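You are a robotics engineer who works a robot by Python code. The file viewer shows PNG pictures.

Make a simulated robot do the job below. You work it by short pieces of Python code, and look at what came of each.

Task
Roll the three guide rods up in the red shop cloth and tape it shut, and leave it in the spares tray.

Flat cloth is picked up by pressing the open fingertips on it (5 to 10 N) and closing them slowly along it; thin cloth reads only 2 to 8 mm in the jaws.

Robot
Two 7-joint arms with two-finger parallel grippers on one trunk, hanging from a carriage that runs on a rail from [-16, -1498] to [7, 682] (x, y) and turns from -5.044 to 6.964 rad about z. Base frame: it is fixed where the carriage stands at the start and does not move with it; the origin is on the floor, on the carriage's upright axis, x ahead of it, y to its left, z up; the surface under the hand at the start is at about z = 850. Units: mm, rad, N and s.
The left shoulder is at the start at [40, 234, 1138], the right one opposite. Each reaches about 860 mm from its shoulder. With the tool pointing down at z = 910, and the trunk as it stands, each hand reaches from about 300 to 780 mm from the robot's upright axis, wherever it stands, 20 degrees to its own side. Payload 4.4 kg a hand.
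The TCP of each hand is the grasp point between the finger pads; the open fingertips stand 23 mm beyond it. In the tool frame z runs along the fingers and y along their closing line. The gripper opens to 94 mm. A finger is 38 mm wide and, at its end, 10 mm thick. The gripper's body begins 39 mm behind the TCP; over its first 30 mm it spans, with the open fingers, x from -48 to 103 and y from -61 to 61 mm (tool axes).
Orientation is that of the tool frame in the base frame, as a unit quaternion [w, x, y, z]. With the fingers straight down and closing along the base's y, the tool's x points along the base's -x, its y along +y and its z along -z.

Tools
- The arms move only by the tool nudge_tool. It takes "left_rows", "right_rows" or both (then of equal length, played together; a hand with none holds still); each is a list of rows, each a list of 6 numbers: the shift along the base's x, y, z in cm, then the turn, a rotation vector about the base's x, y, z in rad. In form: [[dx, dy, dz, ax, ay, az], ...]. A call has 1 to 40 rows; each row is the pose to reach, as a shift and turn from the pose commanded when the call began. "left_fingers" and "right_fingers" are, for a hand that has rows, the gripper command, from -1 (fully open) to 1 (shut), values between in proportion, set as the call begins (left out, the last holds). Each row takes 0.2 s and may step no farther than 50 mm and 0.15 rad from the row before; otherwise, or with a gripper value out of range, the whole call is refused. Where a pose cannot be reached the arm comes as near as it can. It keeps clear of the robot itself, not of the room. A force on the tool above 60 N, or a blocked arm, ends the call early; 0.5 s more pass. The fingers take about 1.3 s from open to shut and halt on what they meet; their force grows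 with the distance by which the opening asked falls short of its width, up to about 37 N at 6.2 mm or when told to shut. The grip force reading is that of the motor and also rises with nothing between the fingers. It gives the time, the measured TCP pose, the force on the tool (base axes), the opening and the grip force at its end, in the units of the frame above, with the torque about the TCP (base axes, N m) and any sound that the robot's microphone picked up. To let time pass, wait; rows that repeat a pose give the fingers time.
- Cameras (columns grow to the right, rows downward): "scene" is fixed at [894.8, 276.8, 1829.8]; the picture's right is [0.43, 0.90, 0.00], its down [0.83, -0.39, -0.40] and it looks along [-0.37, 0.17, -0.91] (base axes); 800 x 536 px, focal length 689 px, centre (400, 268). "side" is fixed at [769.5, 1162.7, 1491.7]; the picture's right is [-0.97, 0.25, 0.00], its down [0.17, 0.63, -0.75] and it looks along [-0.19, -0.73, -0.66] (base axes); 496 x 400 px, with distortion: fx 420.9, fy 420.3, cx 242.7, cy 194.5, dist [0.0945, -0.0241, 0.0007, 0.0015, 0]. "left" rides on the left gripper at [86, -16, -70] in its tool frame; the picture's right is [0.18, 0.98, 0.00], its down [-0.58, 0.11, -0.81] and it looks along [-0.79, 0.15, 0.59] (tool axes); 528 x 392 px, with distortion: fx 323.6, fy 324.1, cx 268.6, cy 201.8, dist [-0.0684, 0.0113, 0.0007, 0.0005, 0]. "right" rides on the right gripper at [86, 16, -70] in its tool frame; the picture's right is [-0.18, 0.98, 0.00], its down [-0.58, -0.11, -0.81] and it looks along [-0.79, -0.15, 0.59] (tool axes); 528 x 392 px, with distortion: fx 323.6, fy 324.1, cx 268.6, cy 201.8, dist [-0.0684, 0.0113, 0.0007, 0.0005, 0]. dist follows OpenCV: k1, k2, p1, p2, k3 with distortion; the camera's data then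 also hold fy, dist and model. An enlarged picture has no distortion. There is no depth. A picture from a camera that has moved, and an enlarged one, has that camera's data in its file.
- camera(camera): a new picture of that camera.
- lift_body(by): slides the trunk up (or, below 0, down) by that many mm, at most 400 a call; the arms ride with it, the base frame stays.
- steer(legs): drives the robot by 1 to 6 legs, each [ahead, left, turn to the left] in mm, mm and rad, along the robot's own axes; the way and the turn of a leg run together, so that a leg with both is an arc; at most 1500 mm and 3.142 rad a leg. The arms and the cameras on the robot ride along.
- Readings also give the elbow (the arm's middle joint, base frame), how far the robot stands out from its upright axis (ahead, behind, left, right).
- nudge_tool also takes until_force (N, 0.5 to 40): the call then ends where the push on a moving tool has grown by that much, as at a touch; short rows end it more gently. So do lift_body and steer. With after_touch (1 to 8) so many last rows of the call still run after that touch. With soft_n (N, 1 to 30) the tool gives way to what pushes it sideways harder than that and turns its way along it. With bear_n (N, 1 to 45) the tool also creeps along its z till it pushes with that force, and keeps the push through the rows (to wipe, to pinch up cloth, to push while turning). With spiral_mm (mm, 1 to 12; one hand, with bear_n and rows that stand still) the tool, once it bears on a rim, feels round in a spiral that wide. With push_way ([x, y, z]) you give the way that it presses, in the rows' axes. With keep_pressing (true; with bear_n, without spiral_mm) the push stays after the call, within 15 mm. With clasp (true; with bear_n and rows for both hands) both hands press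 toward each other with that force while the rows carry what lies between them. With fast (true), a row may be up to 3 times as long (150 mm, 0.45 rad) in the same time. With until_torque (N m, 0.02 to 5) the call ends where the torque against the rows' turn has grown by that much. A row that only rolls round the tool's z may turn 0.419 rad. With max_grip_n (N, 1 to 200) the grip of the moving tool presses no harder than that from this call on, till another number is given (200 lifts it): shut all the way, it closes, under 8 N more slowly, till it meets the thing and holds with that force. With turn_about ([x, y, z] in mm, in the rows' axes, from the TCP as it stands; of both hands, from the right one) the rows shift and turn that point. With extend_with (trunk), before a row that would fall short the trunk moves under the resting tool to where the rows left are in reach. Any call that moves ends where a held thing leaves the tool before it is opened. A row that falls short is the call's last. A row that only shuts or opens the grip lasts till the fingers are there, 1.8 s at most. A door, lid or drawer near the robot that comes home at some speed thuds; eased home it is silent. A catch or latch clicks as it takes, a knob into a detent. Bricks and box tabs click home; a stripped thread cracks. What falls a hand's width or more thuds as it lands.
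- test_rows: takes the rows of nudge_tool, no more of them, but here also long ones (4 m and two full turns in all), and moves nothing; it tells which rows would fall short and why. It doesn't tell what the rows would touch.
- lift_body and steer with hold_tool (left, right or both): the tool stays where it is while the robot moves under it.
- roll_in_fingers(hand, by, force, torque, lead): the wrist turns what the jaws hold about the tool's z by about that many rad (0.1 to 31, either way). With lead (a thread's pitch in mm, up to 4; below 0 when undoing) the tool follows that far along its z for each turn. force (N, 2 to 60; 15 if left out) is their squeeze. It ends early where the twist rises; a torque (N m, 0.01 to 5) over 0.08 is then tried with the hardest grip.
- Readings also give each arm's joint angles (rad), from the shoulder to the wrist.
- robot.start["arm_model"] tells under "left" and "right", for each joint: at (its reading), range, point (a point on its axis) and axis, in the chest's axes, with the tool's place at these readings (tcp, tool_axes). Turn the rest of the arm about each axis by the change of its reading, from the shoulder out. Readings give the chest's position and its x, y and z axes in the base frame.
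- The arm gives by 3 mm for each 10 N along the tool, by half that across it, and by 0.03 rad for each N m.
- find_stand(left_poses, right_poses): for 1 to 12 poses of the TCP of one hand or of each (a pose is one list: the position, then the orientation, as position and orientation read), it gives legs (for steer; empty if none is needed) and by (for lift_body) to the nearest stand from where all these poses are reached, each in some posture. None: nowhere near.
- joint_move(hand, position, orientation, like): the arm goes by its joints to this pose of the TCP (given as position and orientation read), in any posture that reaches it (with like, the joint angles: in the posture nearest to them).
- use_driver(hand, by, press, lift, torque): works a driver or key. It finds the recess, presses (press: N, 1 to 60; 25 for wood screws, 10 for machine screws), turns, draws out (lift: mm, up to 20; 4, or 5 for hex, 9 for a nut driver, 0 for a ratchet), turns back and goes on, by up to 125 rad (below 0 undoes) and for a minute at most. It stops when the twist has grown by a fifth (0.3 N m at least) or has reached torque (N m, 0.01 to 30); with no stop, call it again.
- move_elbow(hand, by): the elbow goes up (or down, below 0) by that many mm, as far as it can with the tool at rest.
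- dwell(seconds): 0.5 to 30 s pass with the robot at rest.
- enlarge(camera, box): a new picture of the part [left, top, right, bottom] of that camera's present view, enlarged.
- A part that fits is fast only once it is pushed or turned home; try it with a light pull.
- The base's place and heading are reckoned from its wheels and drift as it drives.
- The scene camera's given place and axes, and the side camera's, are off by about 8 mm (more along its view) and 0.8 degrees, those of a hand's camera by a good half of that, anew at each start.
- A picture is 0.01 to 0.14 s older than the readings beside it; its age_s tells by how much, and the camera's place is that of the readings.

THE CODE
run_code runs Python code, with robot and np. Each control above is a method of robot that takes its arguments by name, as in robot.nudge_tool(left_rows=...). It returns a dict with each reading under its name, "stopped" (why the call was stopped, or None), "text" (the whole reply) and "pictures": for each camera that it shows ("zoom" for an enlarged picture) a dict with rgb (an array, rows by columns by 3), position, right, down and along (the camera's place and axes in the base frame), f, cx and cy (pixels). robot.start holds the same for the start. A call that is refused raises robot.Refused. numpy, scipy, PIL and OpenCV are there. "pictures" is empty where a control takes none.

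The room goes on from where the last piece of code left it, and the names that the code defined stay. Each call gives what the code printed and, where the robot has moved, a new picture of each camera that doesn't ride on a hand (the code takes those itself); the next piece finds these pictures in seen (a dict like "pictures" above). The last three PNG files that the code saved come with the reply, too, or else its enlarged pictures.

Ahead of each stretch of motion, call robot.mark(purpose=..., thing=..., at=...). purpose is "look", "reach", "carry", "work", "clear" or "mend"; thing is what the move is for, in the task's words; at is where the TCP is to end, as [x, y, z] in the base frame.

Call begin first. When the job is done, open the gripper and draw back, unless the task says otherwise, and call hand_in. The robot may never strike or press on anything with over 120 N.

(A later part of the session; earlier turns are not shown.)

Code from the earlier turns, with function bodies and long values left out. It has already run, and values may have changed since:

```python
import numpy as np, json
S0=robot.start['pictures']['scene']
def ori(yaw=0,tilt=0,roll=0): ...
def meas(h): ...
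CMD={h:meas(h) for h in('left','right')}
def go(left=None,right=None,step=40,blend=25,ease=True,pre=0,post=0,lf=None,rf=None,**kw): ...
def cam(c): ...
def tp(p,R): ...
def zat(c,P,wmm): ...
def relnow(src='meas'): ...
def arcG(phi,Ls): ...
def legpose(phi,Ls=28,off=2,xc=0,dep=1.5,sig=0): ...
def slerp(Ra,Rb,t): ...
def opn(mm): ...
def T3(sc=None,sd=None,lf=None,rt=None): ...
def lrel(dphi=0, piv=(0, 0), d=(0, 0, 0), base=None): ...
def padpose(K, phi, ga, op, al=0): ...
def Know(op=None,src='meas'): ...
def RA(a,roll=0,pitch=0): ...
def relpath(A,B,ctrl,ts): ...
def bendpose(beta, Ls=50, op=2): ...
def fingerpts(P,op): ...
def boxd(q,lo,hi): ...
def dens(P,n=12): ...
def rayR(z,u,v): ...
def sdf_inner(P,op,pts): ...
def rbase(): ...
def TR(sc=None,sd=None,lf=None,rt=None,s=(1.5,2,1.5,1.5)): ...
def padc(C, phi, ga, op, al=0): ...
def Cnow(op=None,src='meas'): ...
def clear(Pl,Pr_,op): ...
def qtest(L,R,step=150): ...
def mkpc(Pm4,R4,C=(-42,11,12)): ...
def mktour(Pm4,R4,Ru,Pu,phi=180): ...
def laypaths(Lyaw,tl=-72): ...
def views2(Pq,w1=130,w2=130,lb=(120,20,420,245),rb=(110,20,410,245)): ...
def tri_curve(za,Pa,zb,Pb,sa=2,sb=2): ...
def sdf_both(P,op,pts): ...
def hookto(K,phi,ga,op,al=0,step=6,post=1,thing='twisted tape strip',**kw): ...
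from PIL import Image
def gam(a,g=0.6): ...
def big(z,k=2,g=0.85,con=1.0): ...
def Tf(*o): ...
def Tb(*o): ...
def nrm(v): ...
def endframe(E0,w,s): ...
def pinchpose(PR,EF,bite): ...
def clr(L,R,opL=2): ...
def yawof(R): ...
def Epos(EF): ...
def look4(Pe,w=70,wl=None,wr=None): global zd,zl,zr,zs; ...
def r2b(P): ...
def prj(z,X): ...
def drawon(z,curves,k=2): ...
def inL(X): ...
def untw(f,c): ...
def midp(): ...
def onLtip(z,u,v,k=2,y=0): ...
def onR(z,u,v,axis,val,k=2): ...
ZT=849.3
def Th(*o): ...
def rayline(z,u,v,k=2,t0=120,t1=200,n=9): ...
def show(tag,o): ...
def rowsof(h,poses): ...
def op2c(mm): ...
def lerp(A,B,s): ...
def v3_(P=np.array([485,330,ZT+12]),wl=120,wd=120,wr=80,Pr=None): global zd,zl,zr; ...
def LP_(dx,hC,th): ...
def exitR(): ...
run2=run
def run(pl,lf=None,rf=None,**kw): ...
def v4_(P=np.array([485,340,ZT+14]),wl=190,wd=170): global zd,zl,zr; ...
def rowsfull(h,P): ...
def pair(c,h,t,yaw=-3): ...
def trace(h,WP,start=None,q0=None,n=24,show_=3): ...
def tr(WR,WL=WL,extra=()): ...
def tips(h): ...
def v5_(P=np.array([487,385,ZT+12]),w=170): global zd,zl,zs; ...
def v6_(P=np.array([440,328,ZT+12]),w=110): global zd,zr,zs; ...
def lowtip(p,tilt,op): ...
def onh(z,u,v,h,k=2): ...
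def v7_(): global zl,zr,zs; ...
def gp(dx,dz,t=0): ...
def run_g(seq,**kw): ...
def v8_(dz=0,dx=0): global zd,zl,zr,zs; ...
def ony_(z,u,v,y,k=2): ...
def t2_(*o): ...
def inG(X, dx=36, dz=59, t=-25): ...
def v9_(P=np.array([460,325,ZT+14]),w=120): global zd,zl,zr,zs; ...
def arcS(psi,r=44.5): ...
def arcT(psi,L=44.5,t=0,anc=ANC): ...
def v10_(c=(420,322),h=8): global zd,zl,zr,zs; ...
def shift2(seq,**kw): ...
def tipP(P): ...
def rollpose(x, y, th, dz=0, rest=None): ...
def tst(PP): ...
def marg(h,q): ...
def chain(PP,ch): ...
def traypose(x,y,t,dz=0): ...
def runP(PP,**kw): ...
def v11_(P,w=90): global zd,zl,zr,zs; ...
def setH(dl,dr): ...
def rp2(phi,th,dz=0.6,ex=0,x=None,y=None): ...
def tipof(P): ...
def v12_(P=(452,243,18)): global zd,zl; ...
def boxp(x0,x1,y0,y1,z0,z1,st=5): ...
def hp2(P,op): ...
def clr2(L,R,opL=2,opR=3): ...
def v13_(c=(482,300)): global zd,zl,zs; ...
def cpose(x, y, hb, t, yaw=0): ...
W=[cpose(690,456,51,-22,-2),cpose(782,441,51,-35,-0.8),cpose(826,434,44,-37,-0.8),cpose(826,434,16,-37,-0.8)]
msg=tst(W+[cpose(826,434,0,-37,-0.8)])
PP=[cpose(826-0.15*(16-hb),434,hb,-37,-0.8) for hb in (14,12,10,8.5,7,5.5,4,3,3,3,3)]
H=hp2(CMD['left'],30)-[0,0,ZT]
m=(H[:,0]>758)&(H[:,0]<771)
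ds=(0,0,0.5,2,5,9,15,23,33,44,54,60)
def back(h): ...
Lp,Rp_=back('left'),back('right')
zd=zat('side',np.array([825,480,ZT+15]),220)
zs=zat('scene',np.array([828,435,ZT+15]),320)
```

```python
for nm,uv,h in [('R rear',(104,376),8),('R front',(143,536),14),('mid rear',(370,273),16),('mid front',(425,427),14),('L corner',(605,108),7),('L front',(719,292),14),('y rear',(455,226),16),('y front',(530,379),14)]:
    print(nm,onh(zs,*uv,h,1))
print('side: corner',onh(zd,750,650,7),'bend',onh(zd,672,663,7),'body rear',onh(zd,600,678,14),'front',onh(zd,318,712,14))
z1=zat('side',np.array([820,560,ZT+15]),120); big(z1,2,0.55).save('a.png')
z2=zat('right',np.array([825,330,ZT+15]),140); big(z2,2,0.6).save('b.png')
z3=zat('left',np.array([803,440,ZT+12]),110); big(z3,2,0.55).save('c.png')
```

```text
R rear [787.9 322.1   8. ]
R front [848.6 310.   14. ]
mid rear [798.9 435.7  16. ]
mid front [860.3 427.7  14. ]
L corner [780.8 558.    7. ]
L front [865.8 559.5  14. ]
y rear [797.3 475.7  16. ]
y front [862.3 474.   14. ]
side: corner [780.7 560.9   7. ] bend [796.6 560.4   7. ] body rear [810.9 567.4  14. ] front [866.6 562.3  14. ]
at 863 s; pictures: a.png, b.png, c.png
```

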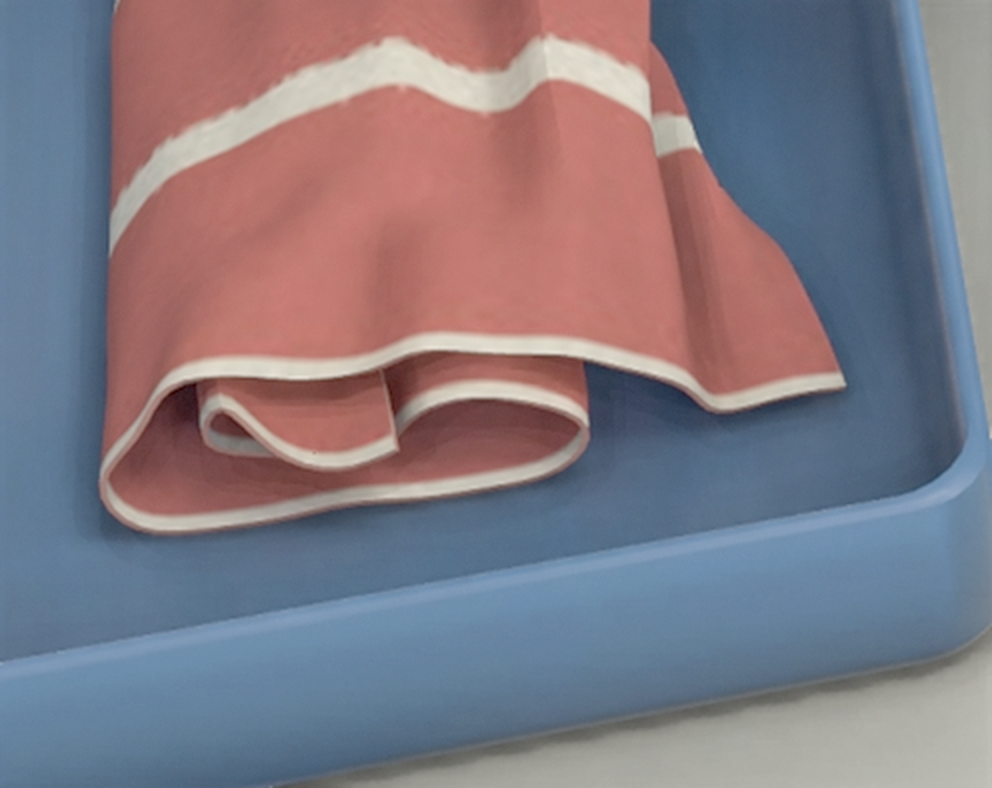

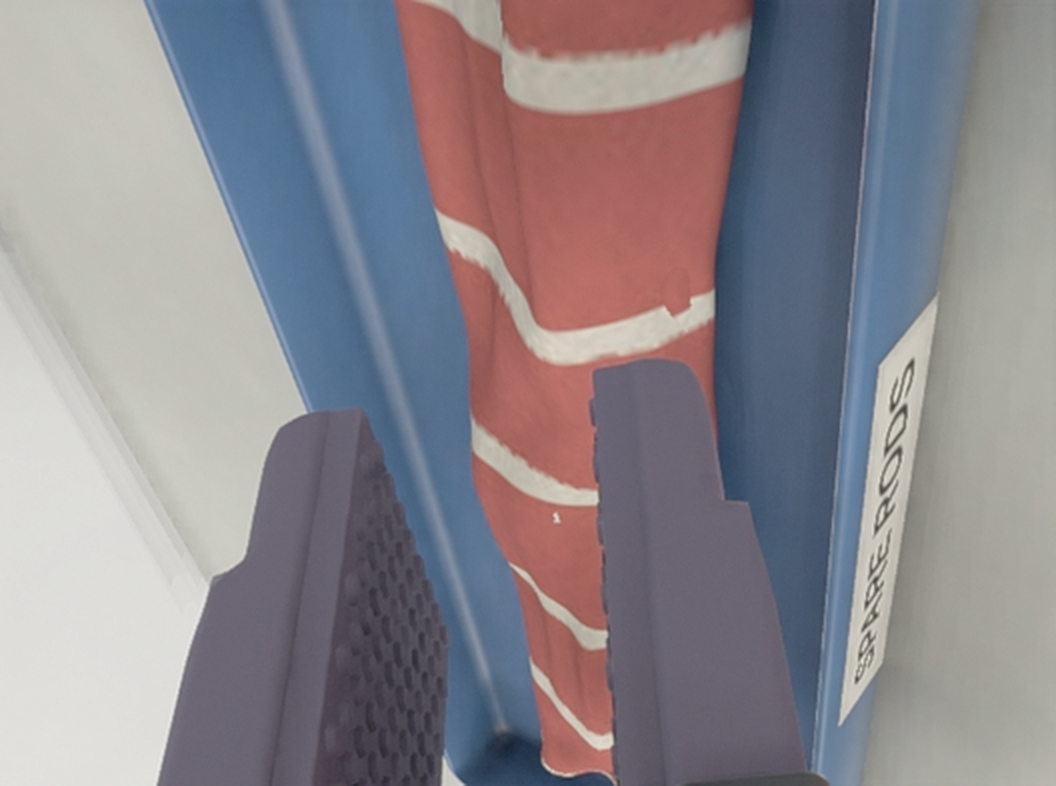

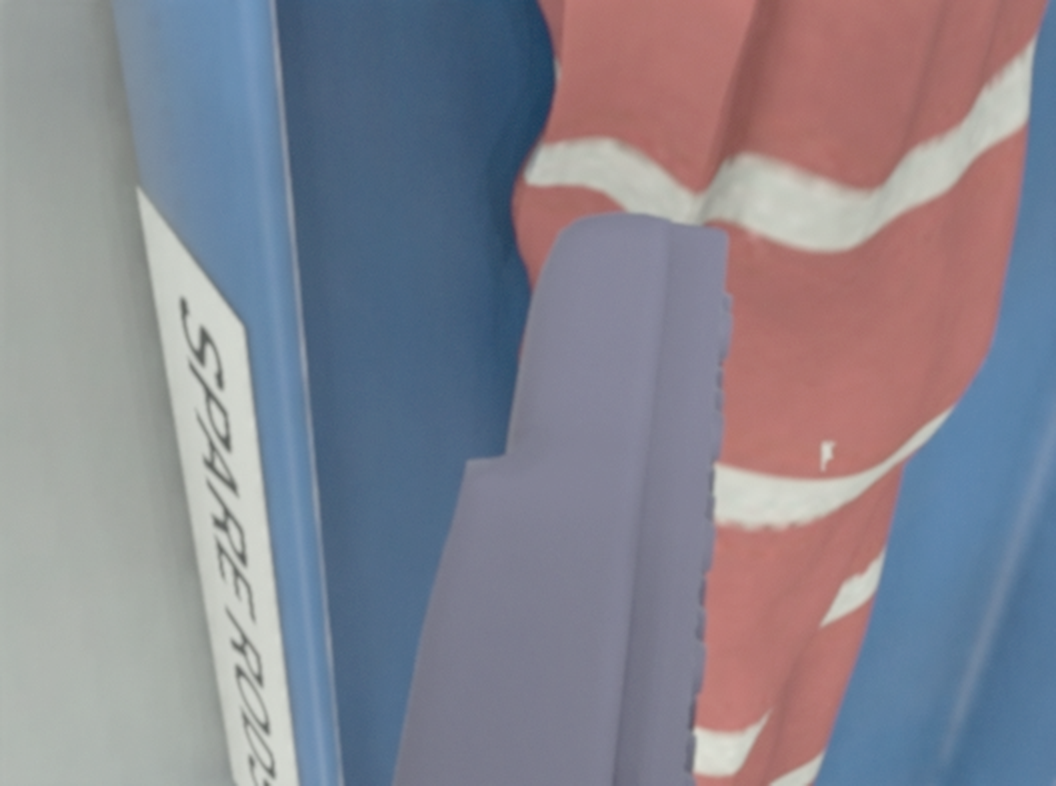

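```python
WL=[tp([735,510,ZT+135],ori(0,-28)),tp([620,540,ZT+175],ori(0,-12))]
WR=[tp([728,362,ZT+140],ori(180,28)),tp([615,320,ZT+175],ori(180,12))]
print((WR[0][1]*CMD['right'][1].inv()).magnitude(),(WL[0][1]*CMD['left'][1].inv()).magnitude(),qtest(WL,WR))
robot.mark(purpose='clear',thing='taped roll in the spares tray',at=[float(v) for v in WL[-1][0].round()])
r=go(left=WL,right=WR,step=34,blend=30,lf=94,rf=94)
zs=zat('scene',np.array([828,435,ZT+15]),380); big(zs,1,0.6).save('a.png')
zd=zat('side',np.array([828,440,ZT+15]),300); big(zd,2,0.6).save('b.png')
A=np.array(S0['rgb'],float); B=np.array(robot.camera(camera='scene')['pictures']['scene']['rgb'],float)
Image.fromarray(np.vstack([A,B]).astype('uint8')).save('c.png')
```

```text
0.15778553515831886 0.16268050019418623 every row is in reach
t 865.4 stopped None
  left [615.1, 539.8, 1046.5] [0.073, 0.703, 0.703, 0.076] F [-0.6, 0.8, 0.0] T [-0.01, -0.02, 0.06] open 94.0 g 0.1
  right [608.4, 321.7, 1046.7] [0.077, -0.701, 0.705, -0.076] F [0.1, 0.2, 0.0] T [-0.02, 0.02, 0.03] open 93.6 g 0.0
at 865 s; pictures: scene, side, a.png, b.png, c.png
```

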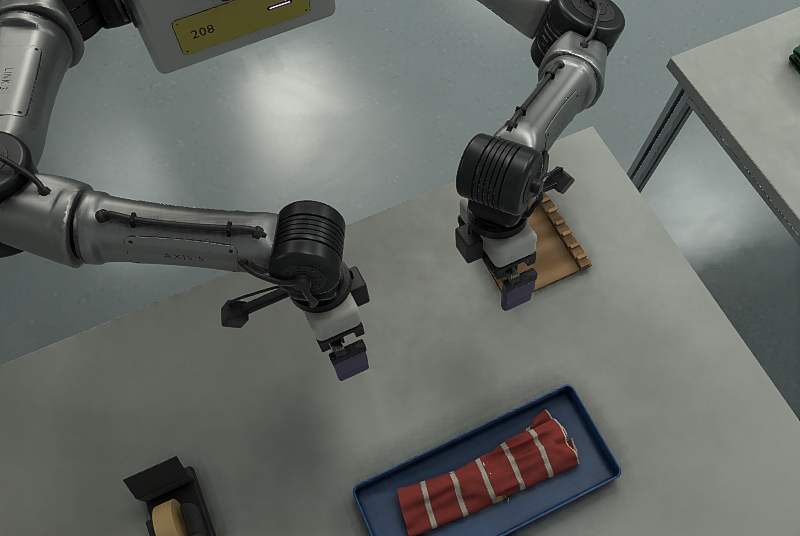

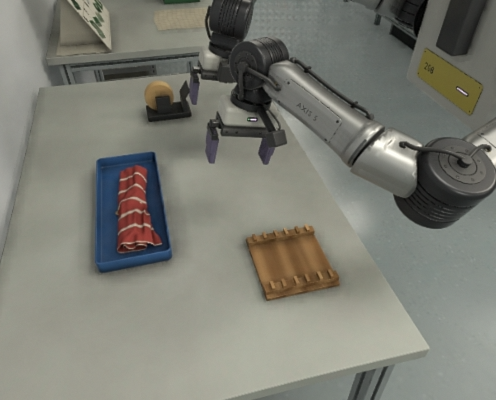

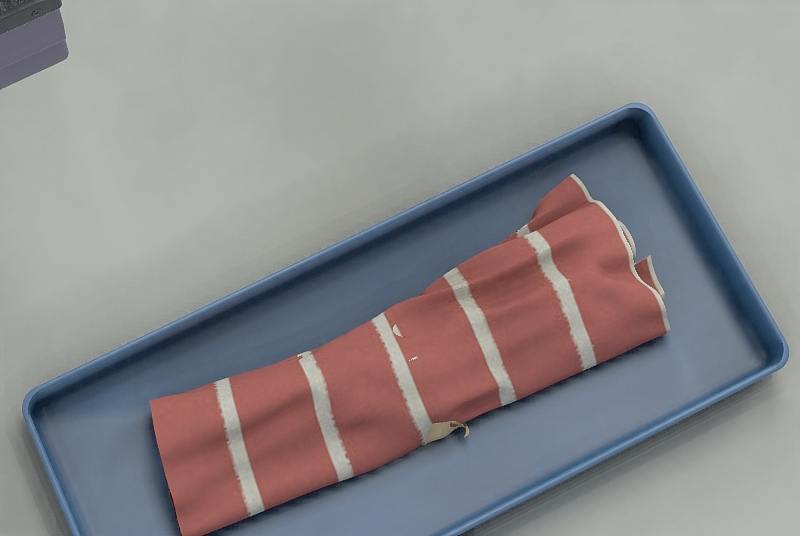

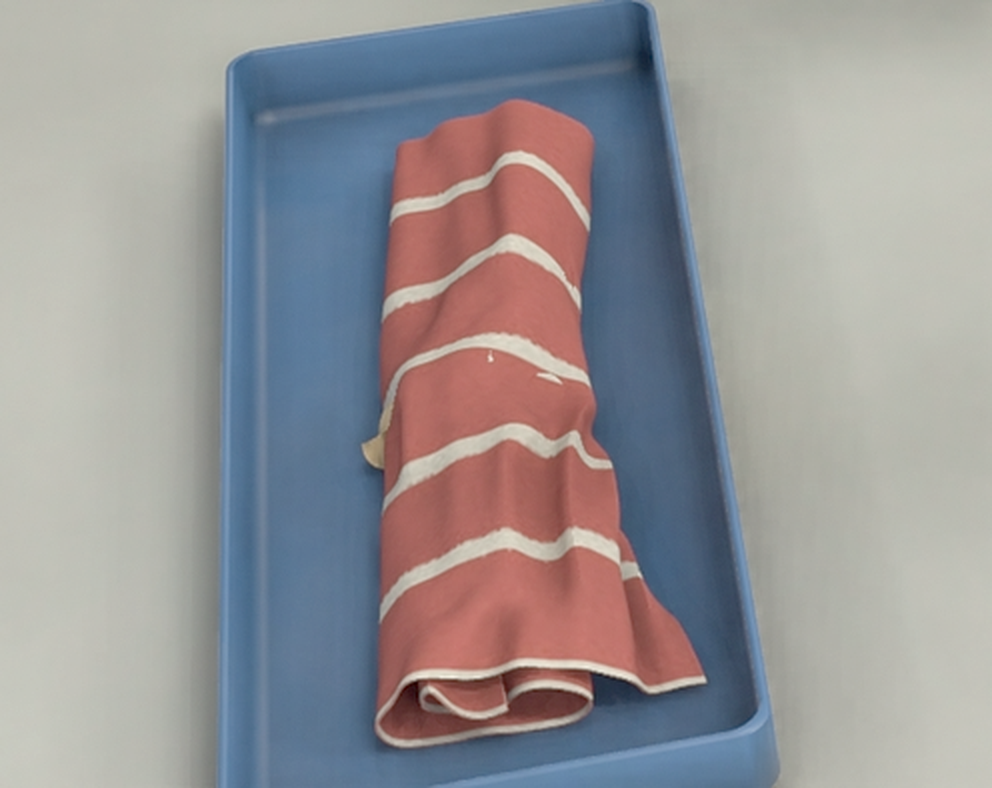

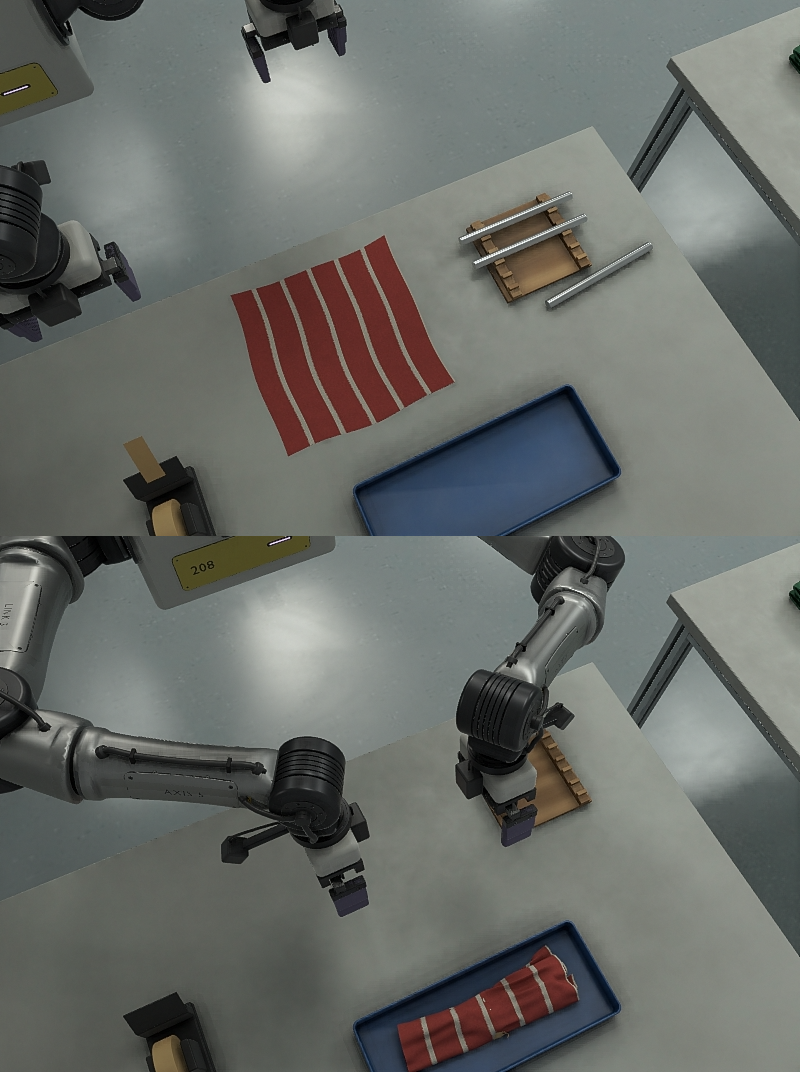

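Request:
hand_in()

```text
Handed in.
```

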